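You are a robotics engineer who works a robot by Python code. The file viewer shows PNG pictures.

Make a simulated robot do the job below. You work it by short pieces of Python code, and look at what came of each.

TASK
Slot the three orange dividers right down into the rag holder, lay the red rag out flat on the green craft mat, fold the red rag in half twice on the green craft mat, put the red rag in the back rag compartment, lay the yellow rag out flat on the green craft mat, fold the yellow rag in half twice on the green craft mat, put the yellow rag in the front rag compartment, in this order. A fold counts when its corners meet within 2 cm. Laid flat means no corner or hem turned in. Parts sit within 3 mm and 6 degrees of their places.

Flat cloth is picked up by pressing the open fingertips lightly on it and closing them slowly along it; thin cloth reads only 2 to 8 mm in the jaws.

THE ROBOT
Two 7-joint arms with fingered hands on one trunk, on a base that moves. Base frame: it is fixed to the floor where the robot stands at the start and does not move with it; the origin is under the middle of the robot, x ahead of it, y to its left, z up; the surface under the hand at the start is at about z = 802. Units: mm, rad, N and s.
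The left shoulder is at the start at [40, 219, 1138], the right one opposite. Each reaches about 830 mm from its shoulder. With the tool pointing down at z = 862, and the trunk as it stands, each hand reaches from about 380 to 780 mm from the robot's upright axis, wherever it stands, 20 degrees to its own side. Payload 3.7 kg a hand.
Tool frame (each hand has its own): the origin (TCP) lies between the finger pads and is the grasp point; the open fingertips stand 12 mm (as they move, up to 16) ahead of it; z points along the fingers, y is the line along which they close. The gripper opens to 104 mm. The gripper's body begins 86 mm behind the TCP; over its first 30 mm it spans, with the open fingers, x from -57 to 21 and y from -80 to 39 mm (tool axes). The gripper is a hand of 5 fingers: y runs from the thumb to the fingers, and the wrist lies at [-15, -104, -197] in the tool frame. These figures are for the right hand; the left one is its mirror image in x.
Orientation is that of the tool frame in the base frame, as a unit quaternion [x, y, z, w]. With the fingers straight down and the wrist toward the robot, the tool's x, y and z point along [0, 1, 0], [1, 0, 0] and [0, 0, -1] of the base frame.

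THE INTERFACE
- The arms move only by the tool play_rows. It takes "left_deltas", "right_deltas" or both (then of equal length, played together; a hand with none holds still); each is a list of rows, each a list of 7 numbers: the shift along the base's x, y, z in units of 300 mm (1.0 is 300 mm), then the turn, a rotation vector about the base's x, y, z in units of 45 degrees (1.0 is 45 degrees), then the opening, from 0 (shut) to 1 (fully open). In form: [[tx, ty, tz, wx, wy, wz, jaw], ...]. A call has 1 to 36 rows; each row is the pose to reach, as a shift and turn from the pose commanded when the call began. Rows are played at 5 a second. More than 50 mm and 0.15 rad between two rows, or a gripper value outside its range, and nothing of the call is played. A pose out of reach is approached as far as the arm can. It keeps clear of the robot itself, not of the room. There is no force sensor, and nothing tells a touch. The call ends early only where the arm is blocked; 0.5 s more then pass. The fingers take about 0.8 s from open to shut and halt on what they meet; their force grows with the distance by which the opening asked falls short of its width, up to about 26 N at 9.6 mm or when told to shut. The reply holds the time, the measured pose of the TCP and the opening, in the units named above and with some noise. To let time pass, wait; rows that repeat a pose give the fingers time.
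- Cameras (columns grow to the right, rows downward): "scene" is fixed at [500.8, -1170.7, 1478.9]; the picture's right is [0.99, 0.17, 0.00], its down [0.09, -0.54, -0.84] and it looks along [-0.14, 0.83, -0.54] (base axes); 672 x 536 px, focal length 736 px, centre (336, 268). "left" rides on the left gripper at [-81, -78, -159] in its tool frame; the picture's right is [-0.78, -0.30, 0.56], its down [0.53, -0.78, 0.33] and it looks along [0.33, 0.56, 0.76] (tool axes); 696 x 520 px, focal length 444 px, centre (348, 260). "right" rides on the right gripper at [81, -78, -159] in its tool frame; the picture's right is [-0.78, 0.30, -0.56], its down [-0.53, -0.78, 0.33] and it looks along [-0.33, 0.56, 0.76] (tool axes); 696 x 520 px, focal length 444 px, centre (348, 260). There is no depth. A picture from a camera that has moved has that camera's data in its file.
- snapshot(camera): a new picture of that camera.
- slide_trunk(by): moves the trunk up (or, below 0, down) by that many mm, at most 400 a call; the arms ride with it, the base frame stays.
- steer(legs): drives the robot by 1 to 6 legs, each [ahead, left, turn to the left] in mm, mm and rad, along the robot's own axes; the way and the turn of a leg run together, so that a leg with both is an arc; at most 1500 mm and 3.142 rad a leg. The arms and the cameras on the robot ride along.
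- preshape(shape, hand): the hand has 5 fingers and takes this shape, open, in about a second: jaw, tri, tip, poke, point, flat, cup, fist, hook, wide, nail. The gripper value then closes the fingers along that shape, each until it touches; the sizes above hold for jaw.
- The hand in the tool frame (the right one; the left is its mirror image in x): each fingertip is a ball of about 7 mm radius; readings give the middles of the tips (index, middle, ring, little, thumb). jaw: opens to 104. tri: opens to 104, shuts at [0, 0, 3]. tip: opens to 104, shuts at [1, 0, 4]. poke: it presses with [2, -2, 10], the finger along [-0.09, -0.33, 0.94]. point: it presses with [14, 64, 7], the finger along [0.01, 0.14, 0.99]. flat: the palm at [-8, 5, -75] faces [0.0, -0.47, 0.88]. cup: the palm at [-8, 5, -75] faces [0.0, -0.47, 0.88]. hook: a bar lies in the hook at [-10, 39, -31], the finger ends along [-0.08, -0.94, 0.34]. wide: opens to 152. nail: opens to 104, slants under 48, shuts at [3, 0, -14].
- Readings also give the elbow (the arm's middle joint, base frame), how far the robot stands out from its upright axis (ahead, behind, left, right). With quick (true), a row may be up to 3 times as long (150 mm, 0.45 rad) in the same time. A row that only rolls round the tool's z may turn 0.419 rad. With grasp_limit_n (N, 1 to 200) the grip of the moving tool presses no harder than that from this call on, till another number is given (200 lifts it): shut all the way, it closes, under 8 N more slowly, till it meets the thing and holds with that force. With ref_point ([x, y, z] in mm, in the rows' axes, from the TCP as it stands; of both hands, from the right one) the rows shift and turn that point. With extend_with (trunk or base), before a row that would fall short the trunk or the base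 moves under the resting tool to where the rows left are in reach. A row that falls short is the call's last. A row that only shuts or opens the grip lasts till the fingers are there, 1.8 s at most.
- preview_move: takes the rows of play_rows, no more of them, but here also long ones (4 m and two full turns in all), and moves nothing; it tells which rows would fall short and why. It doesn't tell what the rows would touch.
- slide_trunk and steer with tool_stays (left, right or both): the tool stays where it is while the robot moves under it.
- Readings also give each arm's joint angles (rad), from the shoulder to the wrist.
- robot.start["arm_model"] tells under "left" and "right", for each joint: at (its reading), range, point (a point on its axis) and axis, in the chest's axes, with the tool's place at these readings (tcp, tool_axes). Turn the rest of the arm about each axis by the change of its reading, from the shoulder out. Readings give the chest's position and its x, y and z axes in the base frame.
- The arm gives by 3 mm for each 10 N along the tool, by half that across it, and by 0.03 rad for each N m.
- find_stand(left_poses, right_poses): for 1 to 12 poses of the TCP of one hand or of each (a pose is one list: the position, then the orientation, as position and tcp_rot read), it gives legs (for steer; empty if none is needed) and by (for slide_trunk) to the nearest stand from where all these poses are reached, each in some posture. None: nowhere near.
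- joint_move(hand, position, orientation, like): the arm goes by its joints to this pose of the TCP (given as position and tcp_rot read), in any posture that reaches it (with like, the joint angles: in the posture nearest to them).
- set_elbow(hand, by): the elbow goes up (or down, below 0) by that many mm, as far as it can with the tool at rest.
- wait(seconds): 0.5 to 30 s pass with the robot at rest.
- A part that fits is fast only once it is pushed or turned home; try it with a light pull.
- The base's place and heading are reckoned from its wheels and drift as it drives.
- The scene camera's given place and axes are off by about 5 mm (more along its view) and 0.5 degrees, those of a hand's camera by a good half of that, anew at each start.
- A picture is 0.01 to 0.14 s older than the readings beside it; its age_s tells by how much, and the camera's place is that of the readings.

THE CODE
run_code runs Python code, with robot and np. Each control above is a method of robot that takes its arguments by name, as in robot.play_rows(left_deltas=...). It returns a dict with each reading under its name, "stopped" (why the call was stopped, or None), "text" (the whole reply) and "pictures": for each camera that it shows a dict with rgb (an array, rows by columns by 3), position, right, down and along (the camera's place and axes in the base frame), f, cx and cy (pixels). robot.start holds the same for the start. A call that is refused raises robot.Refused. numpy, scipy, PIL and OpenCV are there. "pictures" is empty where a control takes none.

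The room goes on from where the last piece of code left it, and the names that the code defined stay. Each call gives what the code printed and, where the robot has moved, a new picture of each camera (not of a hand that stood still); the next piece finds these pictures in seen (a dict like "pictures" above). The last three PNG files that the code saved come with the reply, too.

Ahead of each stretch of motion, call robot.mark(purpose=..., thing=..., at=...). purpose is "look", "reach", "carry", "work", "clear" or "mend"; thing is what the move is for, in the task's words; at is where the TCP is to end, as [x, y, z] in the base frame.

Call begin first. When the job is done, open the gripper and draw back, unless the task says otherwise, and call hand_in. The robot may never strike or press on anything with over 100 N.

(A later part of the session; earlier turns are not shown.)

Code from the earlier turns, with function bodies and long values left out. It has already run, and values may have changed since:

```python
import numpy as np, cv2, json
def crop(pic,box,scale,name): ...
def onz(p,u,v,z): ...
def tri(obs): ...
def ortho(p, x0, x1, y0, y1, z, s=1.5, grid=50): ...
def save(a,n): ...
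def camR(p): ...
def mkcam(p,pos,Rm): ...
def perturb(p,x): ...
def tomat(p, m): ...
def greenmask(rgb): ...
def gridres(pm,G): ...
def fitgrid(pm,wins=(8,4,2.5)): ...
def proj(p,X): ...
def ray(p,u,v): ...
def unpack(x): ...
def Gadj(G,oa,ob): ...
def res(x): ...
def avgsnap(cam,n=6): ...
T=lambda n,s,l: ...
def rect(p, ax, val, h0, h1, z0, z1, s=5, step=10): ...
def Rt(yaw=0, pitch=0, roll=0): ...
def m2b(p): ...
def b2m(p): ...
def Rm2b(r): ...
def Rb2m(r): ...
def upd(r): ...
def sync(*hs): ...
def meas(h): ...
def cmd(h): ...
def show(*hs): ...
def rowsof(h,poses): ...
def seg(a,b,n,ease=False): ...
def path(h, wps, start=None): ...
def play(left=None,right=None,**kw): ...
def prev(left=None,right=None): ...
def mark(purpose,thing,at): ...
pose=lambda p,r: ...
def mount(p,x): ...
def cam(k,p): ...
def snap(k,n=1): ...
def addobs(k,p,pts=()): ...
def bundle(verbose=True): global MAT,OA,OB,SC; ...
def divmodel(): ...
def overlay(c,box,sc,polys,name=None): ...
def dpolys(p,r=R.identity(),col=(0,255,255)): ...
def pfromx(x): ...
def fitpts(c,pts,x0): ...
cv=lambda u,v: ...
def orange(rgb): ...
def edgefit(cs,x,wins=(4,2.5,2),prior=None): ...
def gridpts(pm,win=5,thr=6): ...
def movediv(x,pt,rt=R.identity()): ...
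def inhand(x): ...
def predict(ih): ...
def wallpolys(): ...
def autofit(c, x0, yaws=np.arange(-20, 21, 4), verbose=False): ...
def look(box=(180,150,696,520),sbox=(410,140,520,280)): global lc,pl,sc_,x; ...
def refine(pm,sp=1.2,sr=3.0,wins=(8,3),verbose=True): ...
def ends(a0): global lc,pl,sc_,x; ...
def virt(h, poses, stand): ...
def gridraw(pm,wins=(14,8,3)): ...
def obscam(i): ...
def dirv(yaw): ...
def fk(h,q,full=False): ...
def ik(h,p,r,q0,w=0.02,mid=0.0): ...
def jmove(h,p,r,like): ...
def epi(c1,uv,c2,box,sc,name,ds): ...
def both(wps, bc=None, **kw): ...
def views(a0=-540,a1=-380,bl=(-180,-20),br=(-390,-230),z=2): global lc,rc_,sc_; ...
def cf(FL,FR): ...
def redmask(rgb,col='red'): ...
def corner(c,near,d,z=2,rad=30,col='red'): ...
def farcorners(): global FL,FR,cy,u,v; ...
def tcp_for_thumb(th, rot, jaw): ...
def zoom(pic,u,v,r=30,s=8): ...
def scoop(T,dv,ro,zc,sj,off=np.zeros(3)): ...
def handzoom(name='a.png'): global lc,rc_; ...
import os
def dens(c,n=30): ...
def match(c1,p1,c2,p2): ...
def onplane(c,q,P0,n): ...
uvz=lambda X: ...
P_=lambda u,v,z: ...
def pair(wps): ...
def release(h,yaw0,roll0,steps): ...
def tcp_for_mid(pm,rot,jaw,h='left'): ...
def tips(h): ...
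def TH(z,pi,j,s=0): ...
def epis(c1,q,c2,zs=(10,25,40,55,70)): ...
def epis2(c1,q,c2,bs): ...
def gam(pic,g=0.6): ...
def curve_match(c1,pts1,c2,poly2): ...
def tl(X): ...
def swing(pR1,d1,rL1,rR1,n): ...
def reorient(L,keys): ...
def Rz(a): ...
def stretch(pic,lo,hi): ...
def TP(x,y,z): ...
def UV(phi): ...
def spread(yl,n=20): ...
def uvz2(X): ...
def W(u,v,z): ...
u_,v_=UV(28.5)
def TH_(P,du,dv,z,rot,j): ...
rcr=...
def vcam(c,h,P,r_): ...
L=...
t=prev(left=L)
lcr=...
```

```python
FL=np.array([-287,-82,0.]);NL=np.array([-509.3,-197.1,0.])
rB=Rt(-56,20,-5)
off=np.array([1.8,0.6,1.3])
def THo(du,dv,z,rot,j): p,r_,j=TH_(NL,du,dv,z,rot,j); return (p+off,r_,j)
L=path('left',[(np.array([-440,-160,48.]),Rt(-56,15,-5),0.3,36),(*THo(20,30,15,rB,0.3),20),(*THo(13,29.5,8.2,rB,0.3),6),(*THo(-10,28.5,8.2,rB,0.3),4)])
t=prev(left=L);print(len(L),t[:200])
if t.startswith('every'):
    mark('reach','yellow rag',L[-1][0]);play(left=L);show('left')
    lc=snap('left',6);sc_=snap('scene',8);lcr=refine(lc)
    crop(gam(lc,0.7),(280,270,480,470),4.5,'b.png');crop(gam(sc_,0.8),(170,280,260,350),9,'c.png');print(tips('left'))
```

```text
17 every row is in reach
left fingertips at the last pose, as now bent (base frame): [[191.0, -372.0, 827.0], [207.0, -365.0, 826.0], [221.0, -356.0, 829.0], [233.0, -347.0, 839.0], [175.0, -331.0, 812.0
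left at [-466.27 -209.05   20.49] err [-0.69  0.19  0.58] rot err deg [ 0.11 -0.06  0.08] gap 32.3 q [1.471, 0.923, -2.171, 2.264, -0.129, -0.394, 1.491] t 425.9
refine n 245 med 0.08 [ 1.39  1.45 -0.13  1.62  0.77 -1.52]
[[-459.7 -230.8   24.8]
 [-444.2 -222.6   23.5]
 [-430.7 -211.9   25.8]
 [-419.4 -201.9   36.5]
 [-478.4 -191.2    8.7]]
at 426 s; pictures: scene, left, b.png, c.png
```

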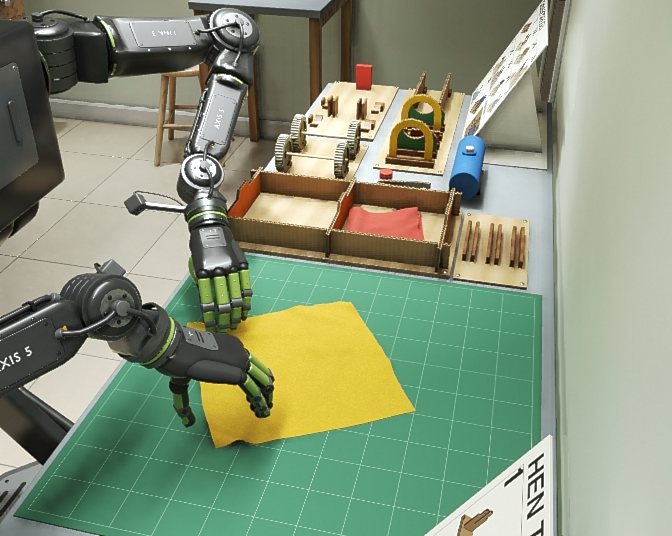

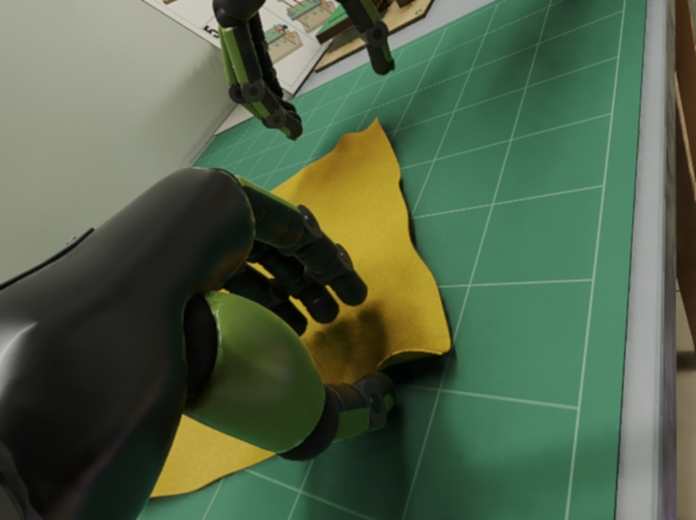

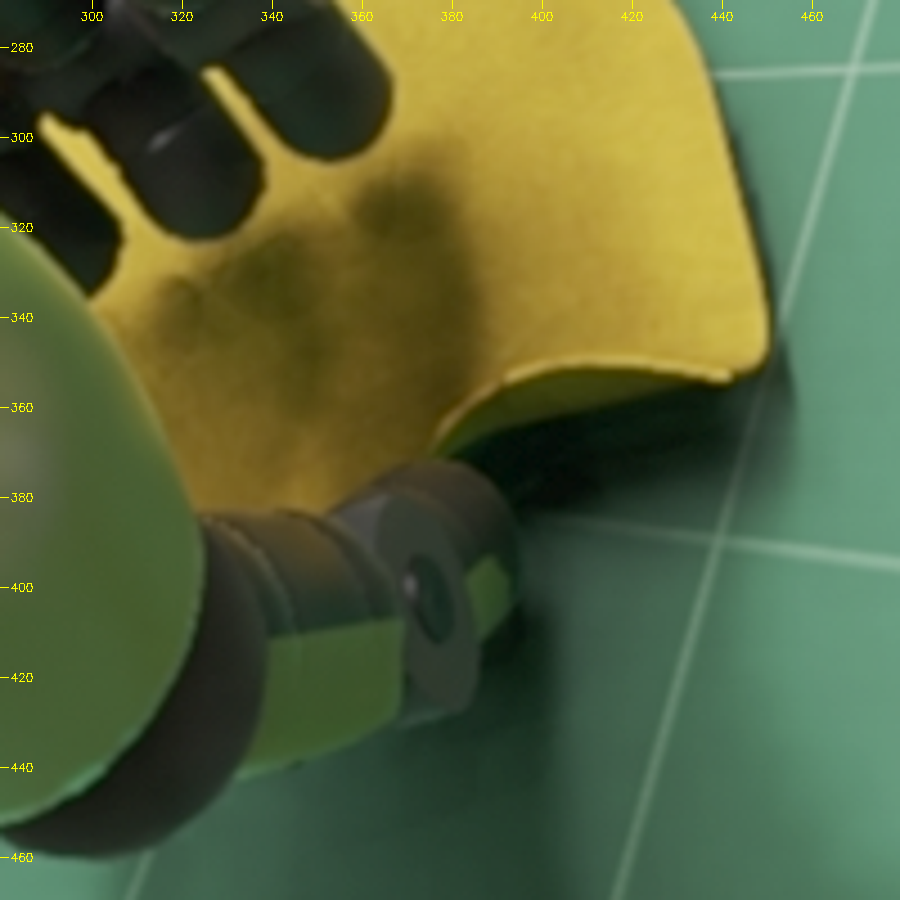

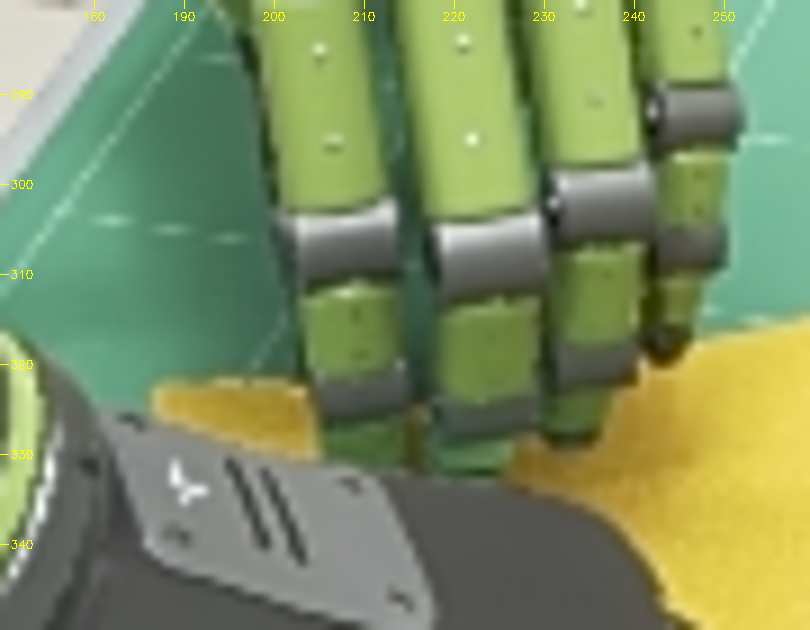

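```python
lc=snap('left',6);sc_=snap('scene',12);lcr=refine(lc)
def rel(P,O=None):
    O=NL if O is None else O;P=np.array(P)-O;return np.stack([P@u_,P@v_,P[...,2]],-1).round(1)
H=curve_match(lcr,[(442,353),(430,351),(415,349),(400,351),(390,355)],sc_,[(186.5,326),(186.5,322),(195,321.5),(203,322),(208,324)]);print(rel(H))
print('near hem',rel([onz(lcr,*q,2) for q in ((450,345),(446,320),(439,290))]),'foot',rel([onz(lcr,*q,2) for q in ((420,359),(400,363),(380,370))]))
print('tips',rel(tips('left')),proj(lcr,tips('left')).round())
save(np.hstack([zoom(gam(lc,0.6),410,365,48,6),zoom(gam(sc_,0.7),197,324,16,18)]),'a.png');os.remove('t.png')
```

```text
refine n 244 med 0.08 [ 1.39  1.45 -0.12  1.64  0.76 -1.51]
(442, 353) [-503.8 -207.9   13.7] [186.5 322.6] 0.0
(430, 351) [-499.7 -207.5   15.5] [189.1 321.8] 0.0
(415, 349) [-493.7 -207.2   16.8] [192.9 321.6] 0.0
(400, 351) [-487.4 -205.9   17. ] [197.2 321.6] 0.2
(390, 355) [-482.6 -204.2   16.2] [200.8 321.9] 0.0
[[-12.1  -0.3  13.7]
 [-13.7   3.5  15.5]
 [-16.3   8.9  16.8]
 [-18.2  15.   17. ]
 [-19.   20.1  16.2]]
near hem [[-23.4  -0.6   2. ]
 [-36.4  -1.6   2. ]
 [-54.6  -2.    2. ]] foot [[-22.7  13.4   2. ]
 [-24.7  22.8   2. ]
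 [-25.4  32.7   2. ]]
tips [[-53.3  27.5  24.8]
 [-53.5  45.   23.5]
 [-50.5  62.   25.8]
 [-47.1  76.7  36.5]
 [ -9.6  30.    8.7]] [[358. 290.]
 [329. 307.]
 [297. 323.]
 [257. 329.]
 [381. 393.]]
at 426 s; pictures: a.png
```

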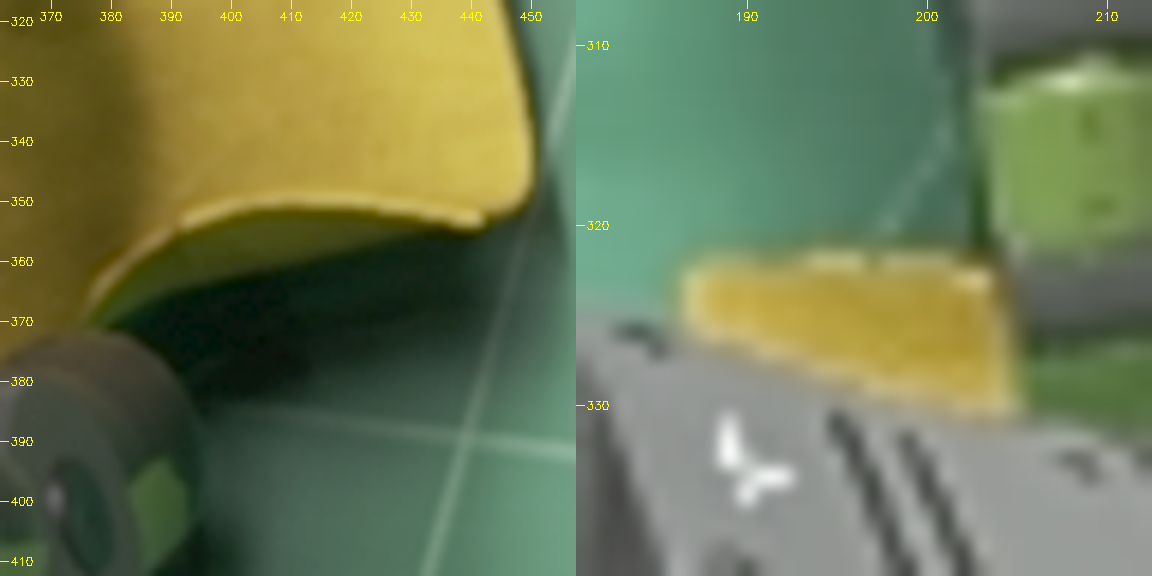

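```python
off=np.array([1.0,0.0,0.9])
L=path('left',[(*THo(-12.5,21,8.2,Rt(-47,20,-5),0.27),5),(*THo(-18,14,8.2,Rt(-30,20,-5),0.22),5)])
t=prev(left=L);print(len(L),t[:200])
if t.startswith('every'):
    play(left=L);show('left')
    lc=snap('left',6);sc_=snap('scene',8);lcr=refine(lc)
    crop(gam(lc,0.7),(280,270,480,470),4.5,'b.png');crop(gam(sc_,0.8),(170,280,260,350),9,'c.png');print(rel(tips('left')))
```

```text
5 every row is in reach
left fingertips at the last pose, as now bent (base frame): [[193.0, -373.0, 826.0], [204.0, -359.0, 824.0], [213.0, -345.0, 827.0], [220.0, -331.0, 838.0], [161.0, -343.0, 810.0
left at [-474.15 -213.65   19.59] err [-1.93  1.11  1.5 ] rot err deg [0.14 0.07 0.44] gap 24.6 q [1.222, 0.799, -2.044, 2.419, -0.206, -1.115, 1.681] t 427.4
refine n 229 med 0.13 [ 1.01 -0.5   1.01  0.83  0.16  0.52]
[[-49.5  27.5  22.4]
 [-43.3  43.4  22. ]
 [-30.8  56.8  22.6]
 [-21.1  67.2  34. ]
 [-18.1  14.5  10.9]]
at 427 s; pictures: scene, left, b.png, c.png
```

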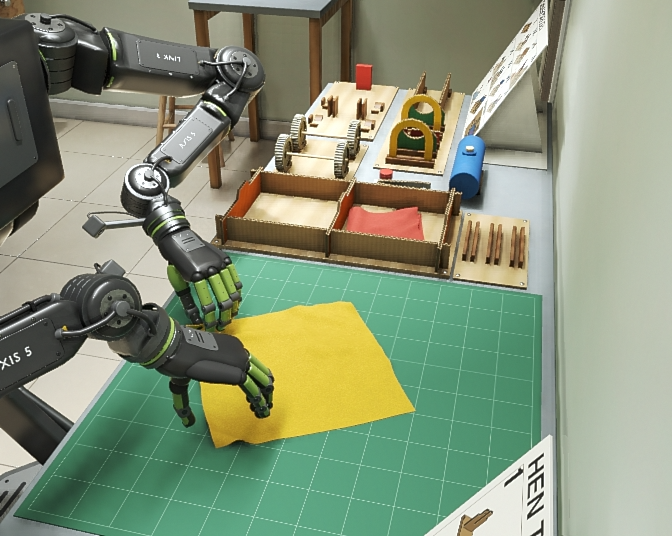

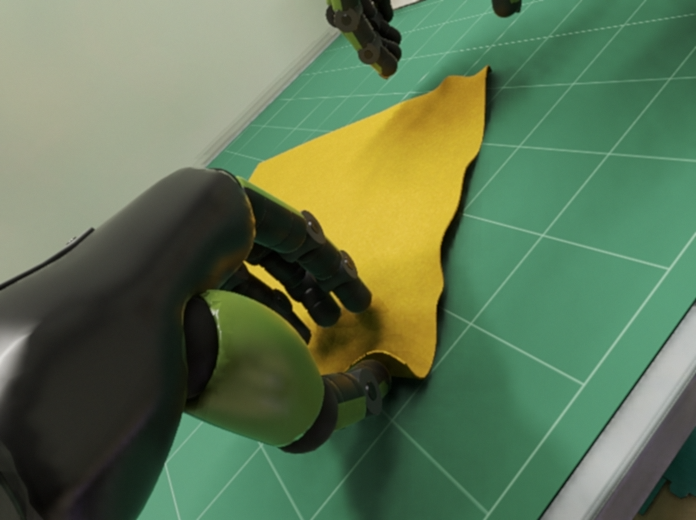

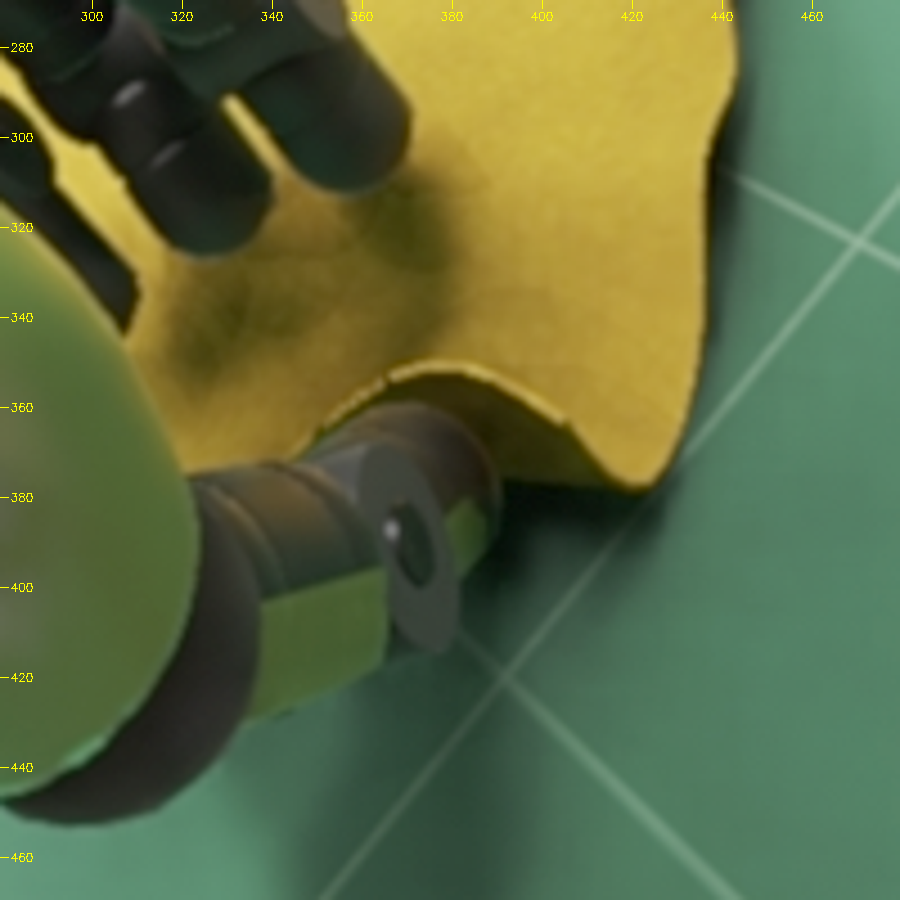

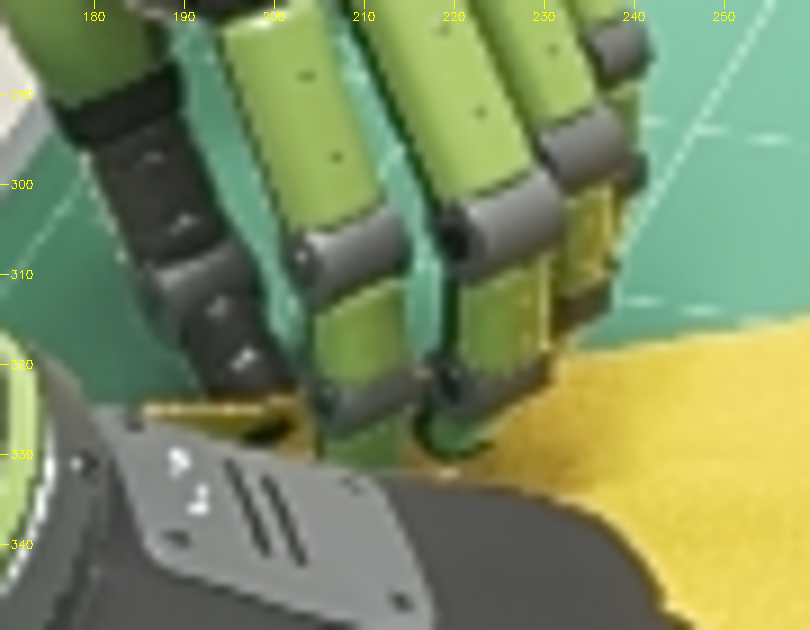

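```python
lc=snap('left',6);sc_=snap('scene',12);lcr=refine(lc)
H=curve_match(lcr,[(406,364),(395,356),(380,351),(366,354)],sc_,[(185,325),(195,325),(201,325),(206,324)]);print(rel(H))
print('near hem',rel([onz(lcr,*q,3) for q in ((422,378),(432,360),(436,330))]),'foot',rel([onz(lcr,*q,4) for q in ((410,377),(395,376))]))
print('tips',rel(tips('left')),proj(lcr,tips('left')).round())
```

```text
refine n 226 med 0.14 [ 1.01 -0.5   1.01  0.79  0.19  0.53]
(406, 364) [-501.2 -218.6   17.6] [185. 325.] 0.0
(395, 356) [-495.3 -218.4   18.5] [188.8 325. ] 0.0
(380, 351) [-487.4 -216.4   18.5] [194.3 325. ] 0.2
(366, 354) [-480.3 -212.    16.6] [200.2 325. ] 0.0
[[-22.8  -3.1  17.6]
 [-25.4   2.1  18.5]
 [-27.4  10.   18.5]
 [-26.9  18.4  16.6]]
near hem [[-24.5  -1.7   3. ]
 [-32.5  -4.1   3. ]
 [-46.6  -2.2   3. ]] foot [[-24.    3.2   4. ]
 [-24.   10.5   4. ]]
tips [[-49.5  27.5  22.4]
 [-43.3  43.4  22. ]
 [-30.8  56.8  22.6]
 [-21.1  67.2  34. ]
 [-18.1  14.5  10.9]] [[359. 302.]
 [329. 315.]
 [297. 338.]
 [257. 343.]
 [374. 381.]]
at 427 s; pictures: none, as the robot has not moved
```

```python
off=np.array([1.2,-0.5,0.0])
L=[THo(-18,13.5,8.2,Rt(-30,16,-5),0.19),THo(-18,13,8.2,Rt(-30,12,-5),0.14),THo(-18,12.5,8.2,Rt(-30,9,-5),0.09),THo(-18,12,8.2,Rt(-30,8,-5),0.04)]
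L+=[(L[-1][0]+Rt(-30,8,-5).apply([0,-1.5,0]),L[-1][1],0)]*2
t=prev(left=L);print(len(L),t[:200])
if t.startswith('every'):
    play(left=L,grasp_limit_n=9);show('left')
    lc=snap('left',6);sc_=snap('scene',8);lcr=refine(lc)
    crop(gam(lc,0.7),(280,270,480,470),4.5,'b.png');crop(gam(sc_,0.8),(170,280,260,350),9,'c.png');print(rel(tips('left')))
```

```text
6 every row is in reach
left fingertips at the last pose, as now bent (base frame): [[181.0, -367.0, 814.0], [193.0, -354.0, 813.0], [199.0, -338.0, 815.0], [208.0, -326.0, 826.0], [155.0, -342.0, 810.0
left at [-482.99 -210.79   11.99] err [-1.19  0.79  0.13] rot err deg [-0.03  0.26 -0.1 ] gap 9.4 q [1.34, 0.747, -2.021, 2.407, 0.173, -1.103, 1.592] t 429.1
refine n 254 med 0.09 [ 0.46  1.13  1.2  -0.24  0.32  1.41]
[[-36.1  16.6  10.1]
 [-28.9  31.6   9.3]
 [-15.8  44.6  10.2]
 [ -9.4  57.3  21. ]
 [-21.9  13.7  11. ]]
at 429 s; pictures: scene, left, b.png, c.png
```

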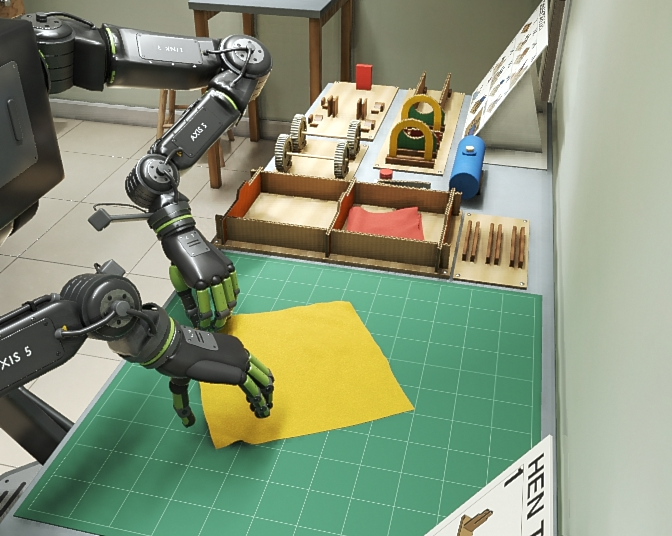

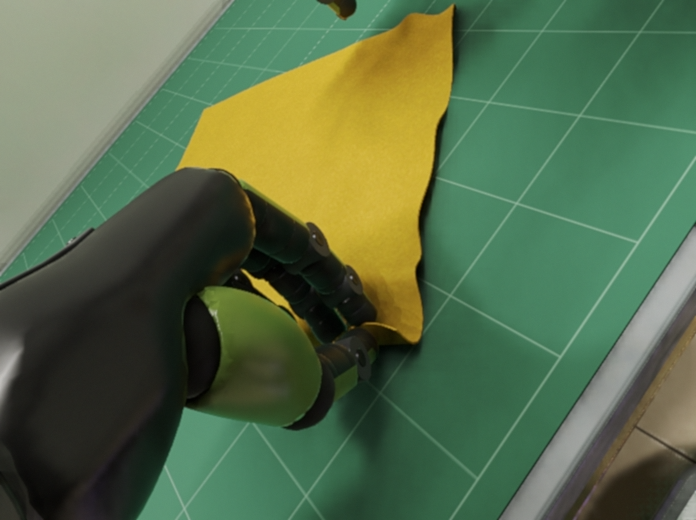

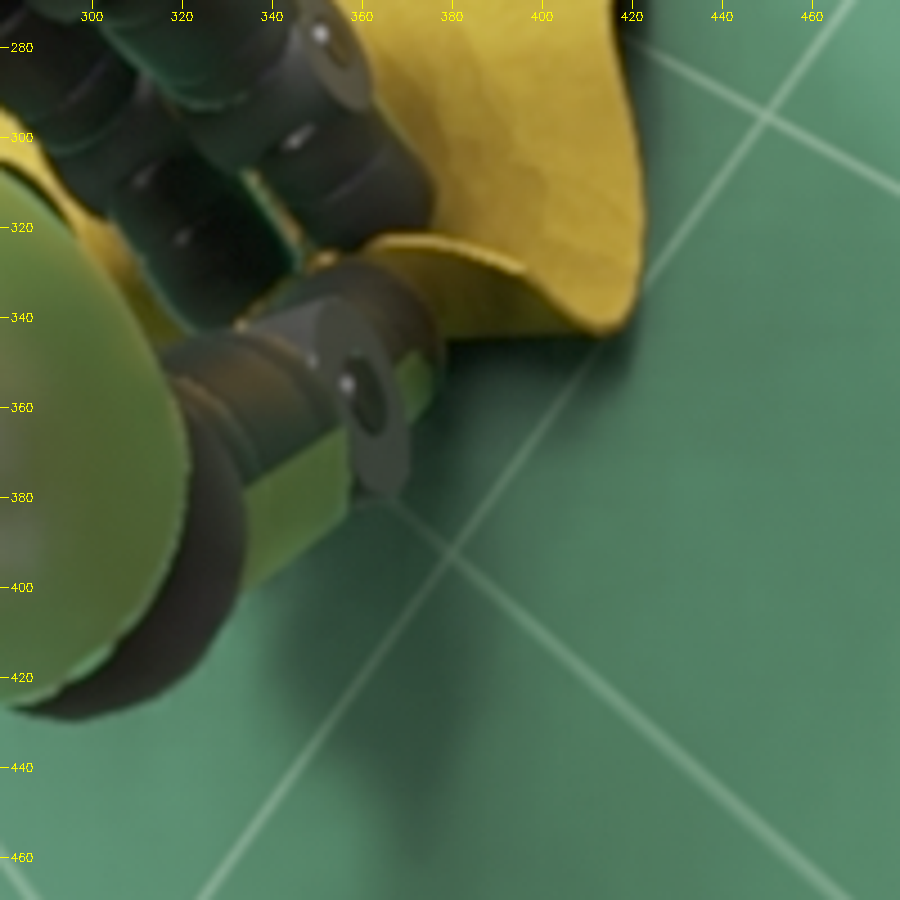

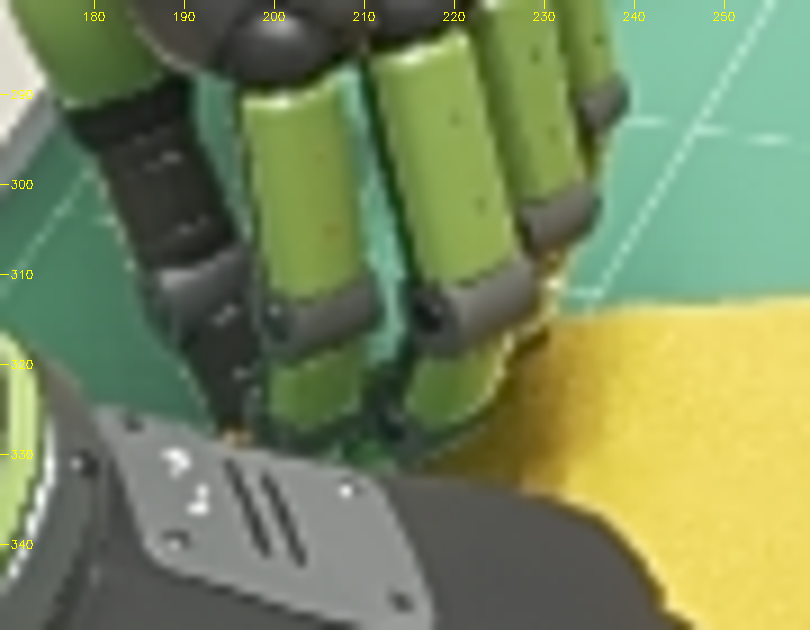

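```python
def N_(u,v,z): return NL+u*u_+v*v_+np.array([0,0,z])
L=path('left',[(N_(-27,19,26),Rt(-28,7,-6),0,8),(N_(-29,27,60),Rt(-18,5,-10),0,14),(N_(-40,52,104),Rt(0,2,-18),0,16)])
t=prev(left=L);print(len(L),t[:200])
if t.startswith('every'):
    mark('work','yellow rag',L[-1][0]);play(left=L);show('left')
    lc=snap('left',4);sc_=snap('scene',8);rc_=snap('right',4);lcr=refine(lc);rcr=refine(rc_)
    crop(gam(lc,0.8),(280,200,696,520),2.4,'b.png');crop(gam(rc_,0.8),(0,100,420,470),2.4,'a.png');crop(gam(sc_,0.8),(170,230,430,460),3.6,'c.png')
```

```text
9 every row is in reach
left fingertips at the last pose, as now bent (base frame): [[215.0, -357.0, 907.0], [219.0, -341.0, 901.0], [216.0, -324.0, 899.0], [219.0, -307.0, 906.0], [203.0, -351.0, 906.0
left at [-445.29 -208.    105.49] err [-0.77 -0.56  1.49] rot err deg [0.15 0.22 0.25] gap 7.7 q [1.482, 0.744, -1.737, 2.456, 0.614, -1.367, 1.955] t 431.3
refine n 324 med 0.05 [ 1.13 -2.5  -0.67  1.11 -1.42  0.19]
refine n 144 med 0.05 [ 1.41 -0.98  0.38 -0.93 -0.46 -0.31]
at 431 s; pictures: scene, left, b.png, a.png, c.png
```

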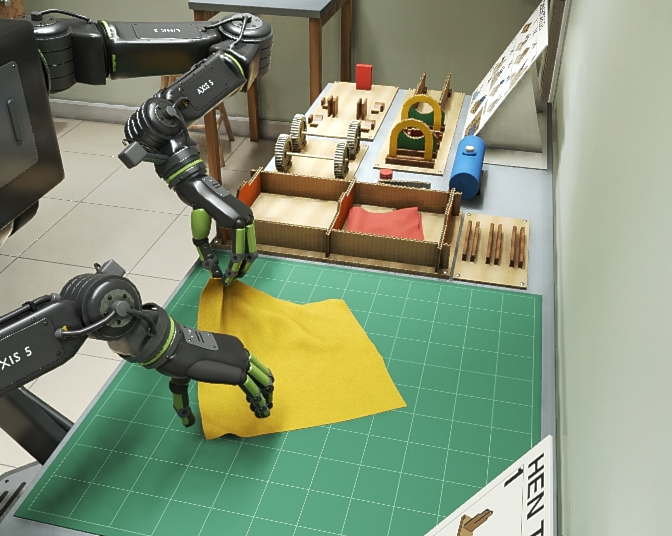

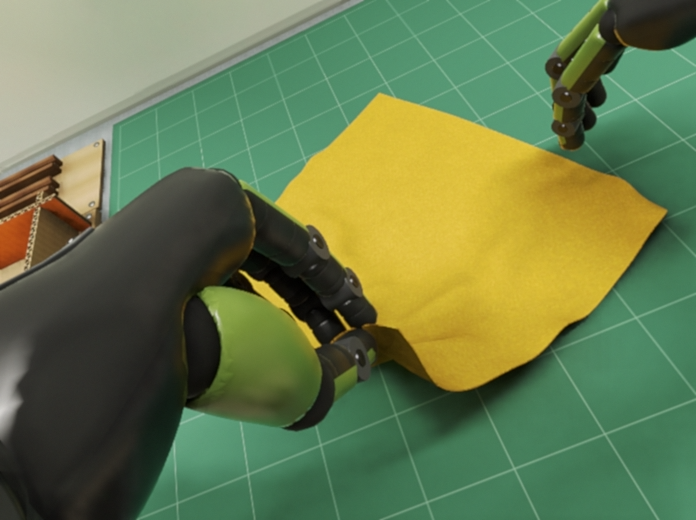

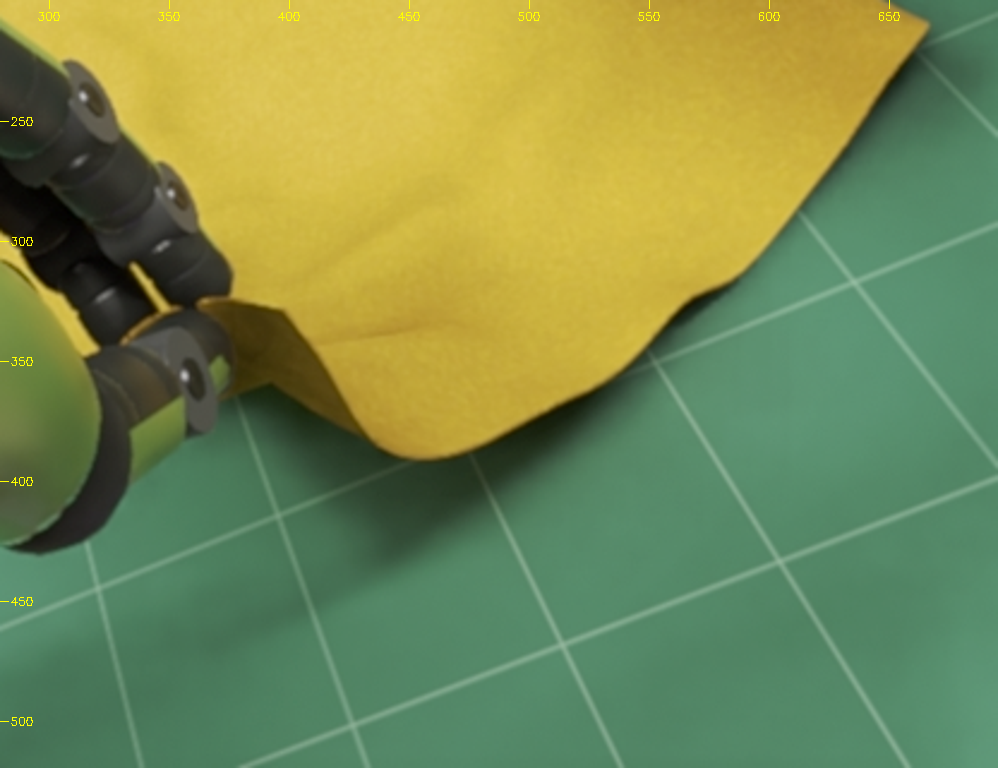

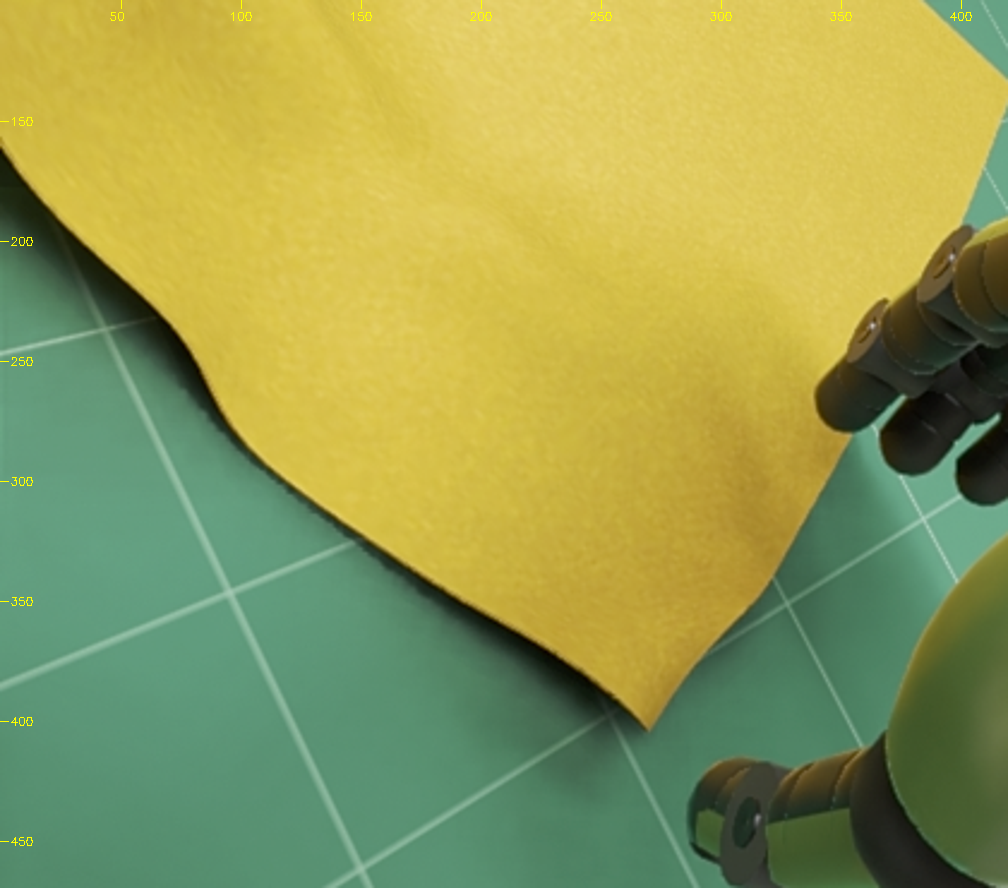

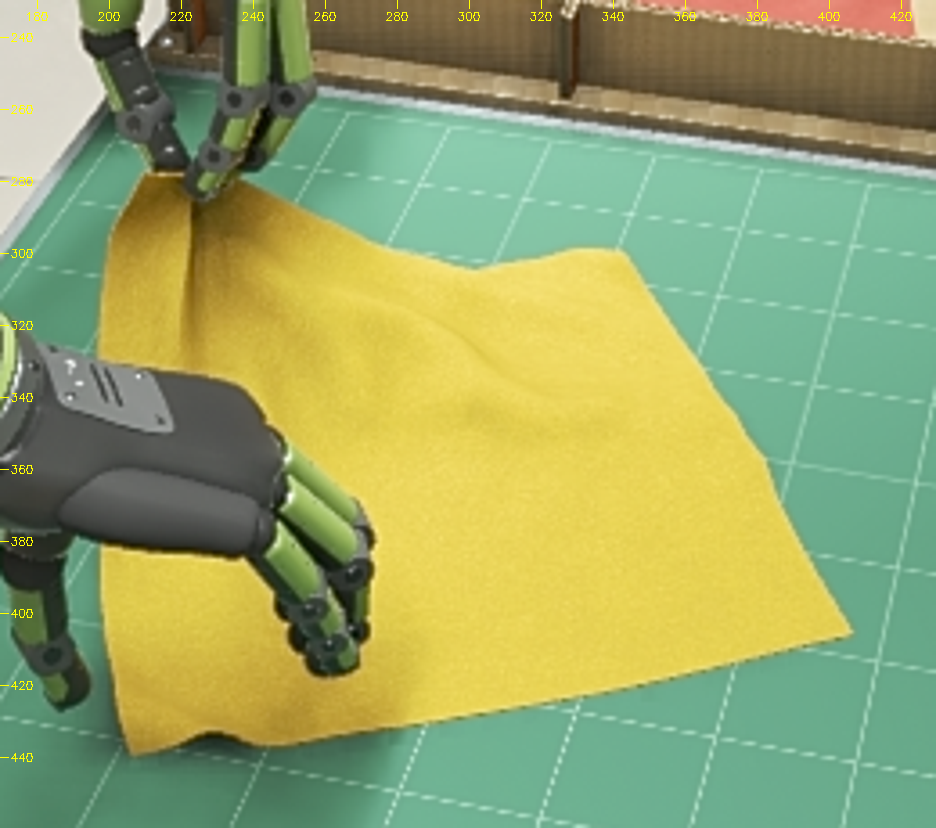

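```python
lc=snap('left',6);sc_=snap('scene',10);rc_=snap('right',6);lcr=refine(lc);rcr=refine(rc_)
NR=tri([(rcr,270,404),(sc_,206,439.5),(lcr,667,210)]);print(NR);NR=np.r_[NR[0][:2],0]
H=curve_match(lcr,[(655,224),(640,247),(615,285),(590,313),(568,324),(550,342),(530,360),(500,376),(470,389)],sc_,[(206,439.5),(202,420),(198,395),(197.5,370),(197.5,340),(198,315),(200,296)]);print(rel(H,NR))
H2=curve_match(rcr,[(250,386),(220,366),(190,350),(150,323),(105,288),(85,252),(65,225),(30,195),(3,160)],lcr,[(667,210),(655,224),(640,247),(615,285),(590,313),(568,324),(550,342),(530,360),(500,376),(470,389),(450,390)]);print(rel(H2,NR))
H3=curve_match(rcr,[(280,387),(295,370),(310,353),(320,340),(335,315)],sc_,[(206,439.5),(216,437),(224,434),(229,433),(236,435),(243,437),(270,433)]);print(rel(H3,NR))
FRn=onz(sc_,407,405,2);print(FRn,rel(FRn,NR))
```

```text
refine n 324 med 0.05 [ 1.18 -2.51 -0.65  1.09 -1.26  0.57]
refine n 144 med 0.05 [ 1.42 -0.99  0.39 -0.91 -0.43 -0.31]
(array([-394. , -408.3,    0.6]), [0.3, 0.2, 0.5])
(655, 224) [-403.  -393.     6.6] [203.2 426.1] 0.0
(640, 247) [-409.2 -381.4   -2.7] [202.8 424. ] 0.0
(615, 285) [-420.5 -360.3  -17. ] [201.9 419.1] 0.0
(590, 313) [-436.4 -331.2   -1.1] [198.  393.3] 0.0
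(568, 324) [-443.3 -311.3   16.9] [197.6 372.6] 0.0
(550, 342) [-449.1 -297.3   17.7] [197.5 364.8] 0.2
(530, 360) [-455.  -282.2   20.7] [197.5 355.5] 0.2
(500, 376) [-461.6 -261.7   38.4] [197.6 335.7] 0.0
(470, 389) [-466.6 -244.3   54.8] [197.9 318.4] 0.0
[[ 17.7  -0.6   6.6]
 [ 30.9  -0.5  -2.7]
 [ 54.8  -0.4 -17. ]
 [ 88.   -0.5  -1.1]
 [108.8   3.   16.9]
 [123.8   4.5  17.7]
 [139.9   6.6  20.7]
 [161.1  10.5  38.4]
 [178.8  14.5  54.8]]
(250, 386) [-402.1 -395.5    8.5] [658.7 219.7] 0.0
(220, 366) [-410.3 -381.2    8.3] [645.2 239.1] 0.0
(190, 350) [-417.7 -368.9    5.2] [632.2 258.8] 0.2
(150, 323) [-428.5 -351.5    7.7] [616.7 282.4] 0.2
(105, 288) [-437.8 -330.4    5.4] [591.7 311.1] 0.0
(85, 252) [-445.8 -322.4   31.7] [593.4 309.1] 0.0
(65, 225) [-450.8 -315.7   43.5] [590. 313.] 0.0
(30, 195) [-451.8 -292.5   23.1] [545.2 346.3] 0.0
(3, 160) [-457.4 -284.4   35.8] [537.6 353.2] 0.0
[[ 15.1  -1.    8.5]
 [ 31.6  -1.4   8.3]
 [ 45.9  -2.    5.2]
 [ 66.4  -3.2   7.7]
 [ 89.4  -1.3   5.4]
 [100.2  -4.5  31.7]
 [108.5  -5.7  43.5]
 [129.3   4.5  23.1]
 [139.1   3.4  35.8]]
(280, 387) [-385.5 -403.8    1.5] [213.6 437.6] 0.0
(295, 370) [-376.  -400.4    5.1] [221.5 434.9] 0.2
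(310, 353) [-364.6 -396.8    6.6] [231.2 433.6] 0.0
(320, 340) [-352.  -394.     1.7] [241.8 436.7] 0.0
(335, 315) [-334.7 -386.2    1.2] [257.  434.9] 0.2
[[-0.1  9.6  1.5]
 [-1.6 19.6  5.1]
 [-3.9 31.3  6.6]
 [-7.5 43.7  1.7]
 [-8.9 62.7  1.2]]
[-161.06 -289.31    2.  ] [ -6.6 261.5   2. ]
at 431 s; pictures: none, as the robot has not moved
```

```python
uu=[0,30,88,109,124,140,161,179];vv=[0,-0.5,-0.5,3,4.5,6.6,10.5,14.5]
for q in [(262,396),(250,386),(235,375),(220,366),(190,350),(150,323),(105,288),(92,268),(85,252),(75,236),(65,225),(48,210),(30,195),(15,178),(3,160)]:
    v=0
    for _ in range(4):
        P=onplane(rcr,q,NR+v*v_,v_);r=rel(P,NR);v=np.interp(r[0],uu,vv)
    print(q,r)
show('right');print(rel(tips('right'),NR),rel(meas('left')[0],NR))
```

```text
(262, 396) [ 6.6 -0.1  4.4]
(250, 386) [14.5 -0.2  6.3]
(235, 375) [23.4 -0.4  7.1]
(220, 366) [31.1 -0.5  5.9]
(190, 350) [45.5 -0.5  0.8]
(150, 323) [66.4 -0.5 -0.2]
(105, 288) [89.7 -0.2  2.3]
(92, 268) [98.1  1.2  8.4]
(85, 252) [103.1   2.   15.6]
(75, 236) [109.    3.   20.2]
(65, 225) [113.9   3.5  21.9]
(48, 210) [121.7   4.3  22.1]
(30, 195) [130.    5.3  21.1]
(15, 178) [137.    6.2  23.4]
(3, 160) [142.5   7.   27.8]
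right at [-376.69 -398.06   47.79] err [-2.05 -1.86 -0.21] rot err deg [-0.36  0.01  0.07] gap 65.0 q [1.091, 0.969, -1.363, 2.119, 0.86, -0.946, 0.613] t 431.3
[[ 12.2  58.4  45.1]
 [ -5.   60.2  46. ]
 [-22.6  63.7  49.9]
 [-36.2  67.4  61.7]
 [ -4.5 -19.8  43.4]] [200.5  50.5 105.5]
at 431 s; pictures: none, as the robot has not moved
```

```python
offR=np.array([1.5,1.5,0.3])
def TR(du,dv,z,rot,j): p,r_,j=TH_(NR,du,dv,z,rot,j); return (p+offR,r_,j)
rC=Rt(44,27,8)
Rr=path('right',[(*TR(70,-22,32,Rt(41,17,5),0.42),25),(*TR(112,-17,13,rC,0.32),18),(*TR(114,-7,8.5,rC,0.32),8),(*TR(113,15,8.5,rC,0.32),7)])
Rs=path('right',[(*TR(50,15,8.5,Rt(52,25,8),0.3),9),(*TR(19,15,8.5,Rt(63,22,8),0.28),7)],Rr[-1])
t=prev(right=Rr+Rs);print(len(Rr),len(Rs),t[:200])
if t.startswith('every'):
    mark('reach','yellow rag',Rs[-1][0]);play(right=Rr);show('right')
    lc=snap('left',4);sc_=snap('scene',6);rc_=snap('right',4)
    crop(gam(rc_,0.7),(180,240,500,480),3,'a.png');crop(gam(lc,0.8),(400,170,696,420),3,'b.png');print(rel(tips('right'),NR))
```

```text
13 11 every row is in reach
right fingertips at the last pose, as now bent (base frame): [[275.0, -478.0, 834.0], [290.0, -486.0, 832.0], [305.0, -495.0, 834.0], [318.0, -505.0, 844.0], [242.0, -545.0, 805.
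right at [-419.77 -287.34   20.89] err [-1.76 -1.22 -1.3 ] rot err deg [-0.58  0.39  0.47] gap 33.9 q [0.698, 0.871, -1.29, 2.149, 0.293, -0.501, 0.819] t 434.2
[[130.8  55.5  28.3]
 [115.   60.5  26.3]
 [ 98.1  65.1  28.1]
 [ 82.1  66.4  37.5]
 [112.7  15.2   6.8]]
at 434 s; pictures: scene, right, a.png, b.png
```

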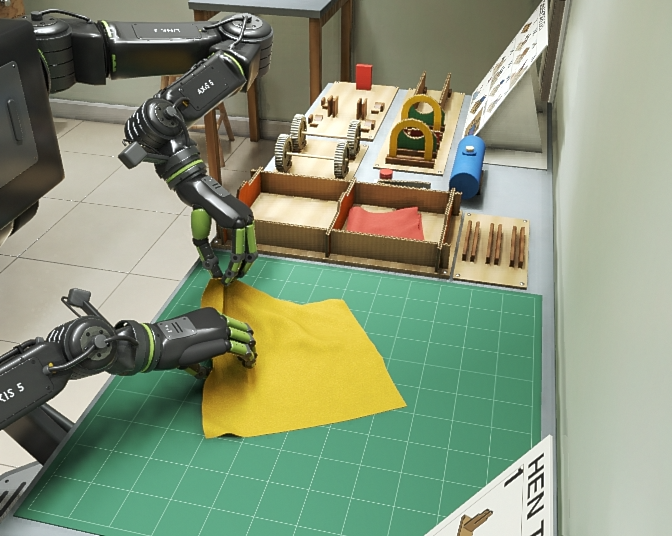

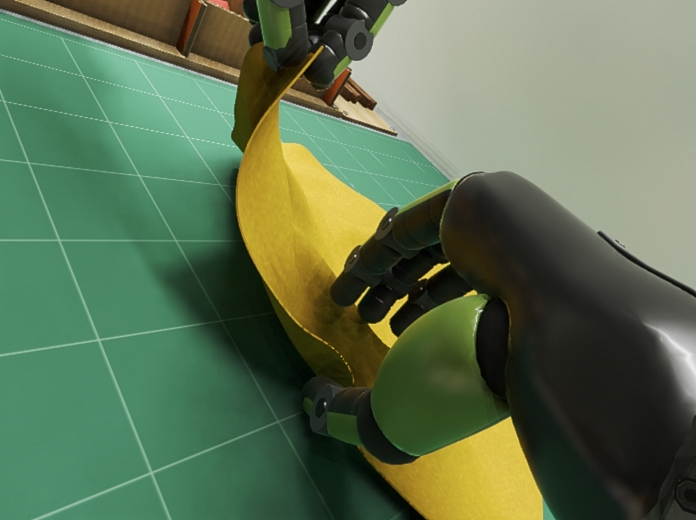

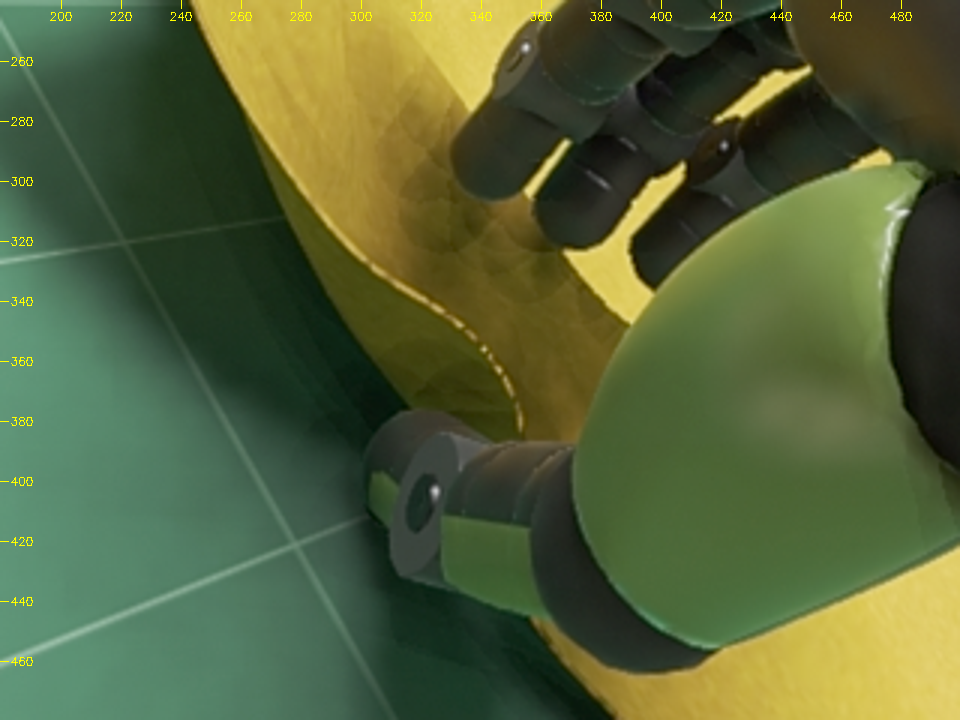

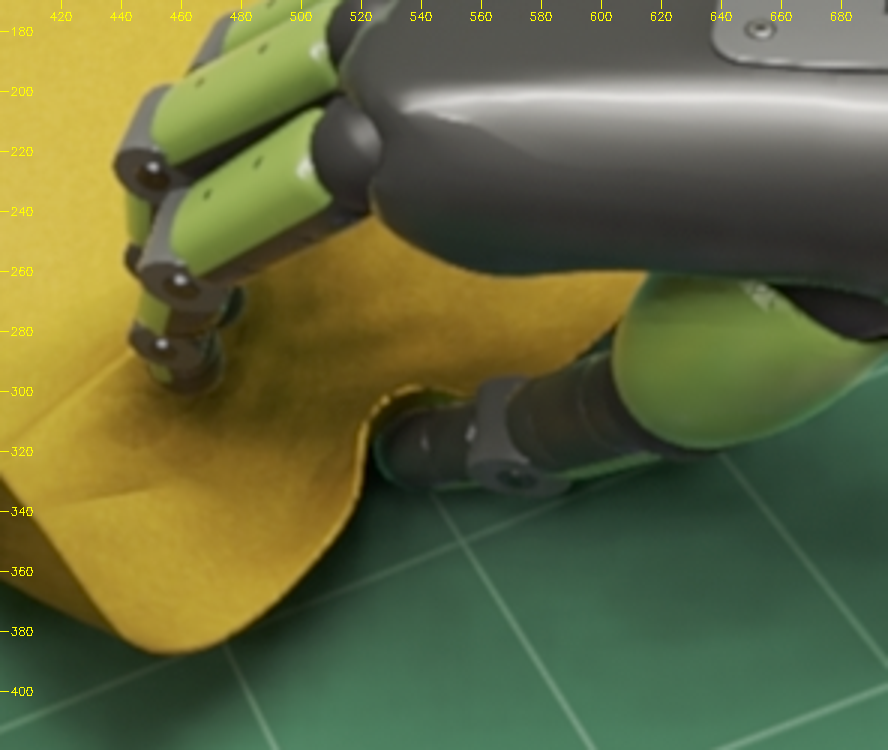

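```python
offR=np.array([1.5,1.5,1.2])
Rs=path('right',[(*TR(75,15,8.5,Rt(48,26,8),0.32),8),(*TR(50,15,8.5,Rt(53,25,8),0.3),8)])
play(right=Rs);show('right')
lc=snap('left',4);sc_=snap('scene',6);rc_=snap('right',4)
crop(gam(rc_,0.7),(180,240,500,520),3,'a.png');crop(gam(lc,0.8),(400,130,696,420),3,'b.png');crop(gam(sc_,0.8),(170,340,300,460),6,'c.png');print(rel(tips('right'),NR))
```

```text
right at [-392.3  -341.46   24.09] err [-1.65 -1.8   2.17] rot err deg [-0.38 -0.03  0.2 ] gap 32.0 q [1.239, 0.997, -1.819, 1.991, 0.806, -0.101, 0.511] t 436.6
[[73.3 51.4 30.9]
 [58.4 58.1 28.7]
 [41.7 65.4 30.6]
 [26.3 70.8 40.4]
 [50.3 15.  11.9]]
at 437 s; pictures: scene, right, a.png, b.png, c.png
```

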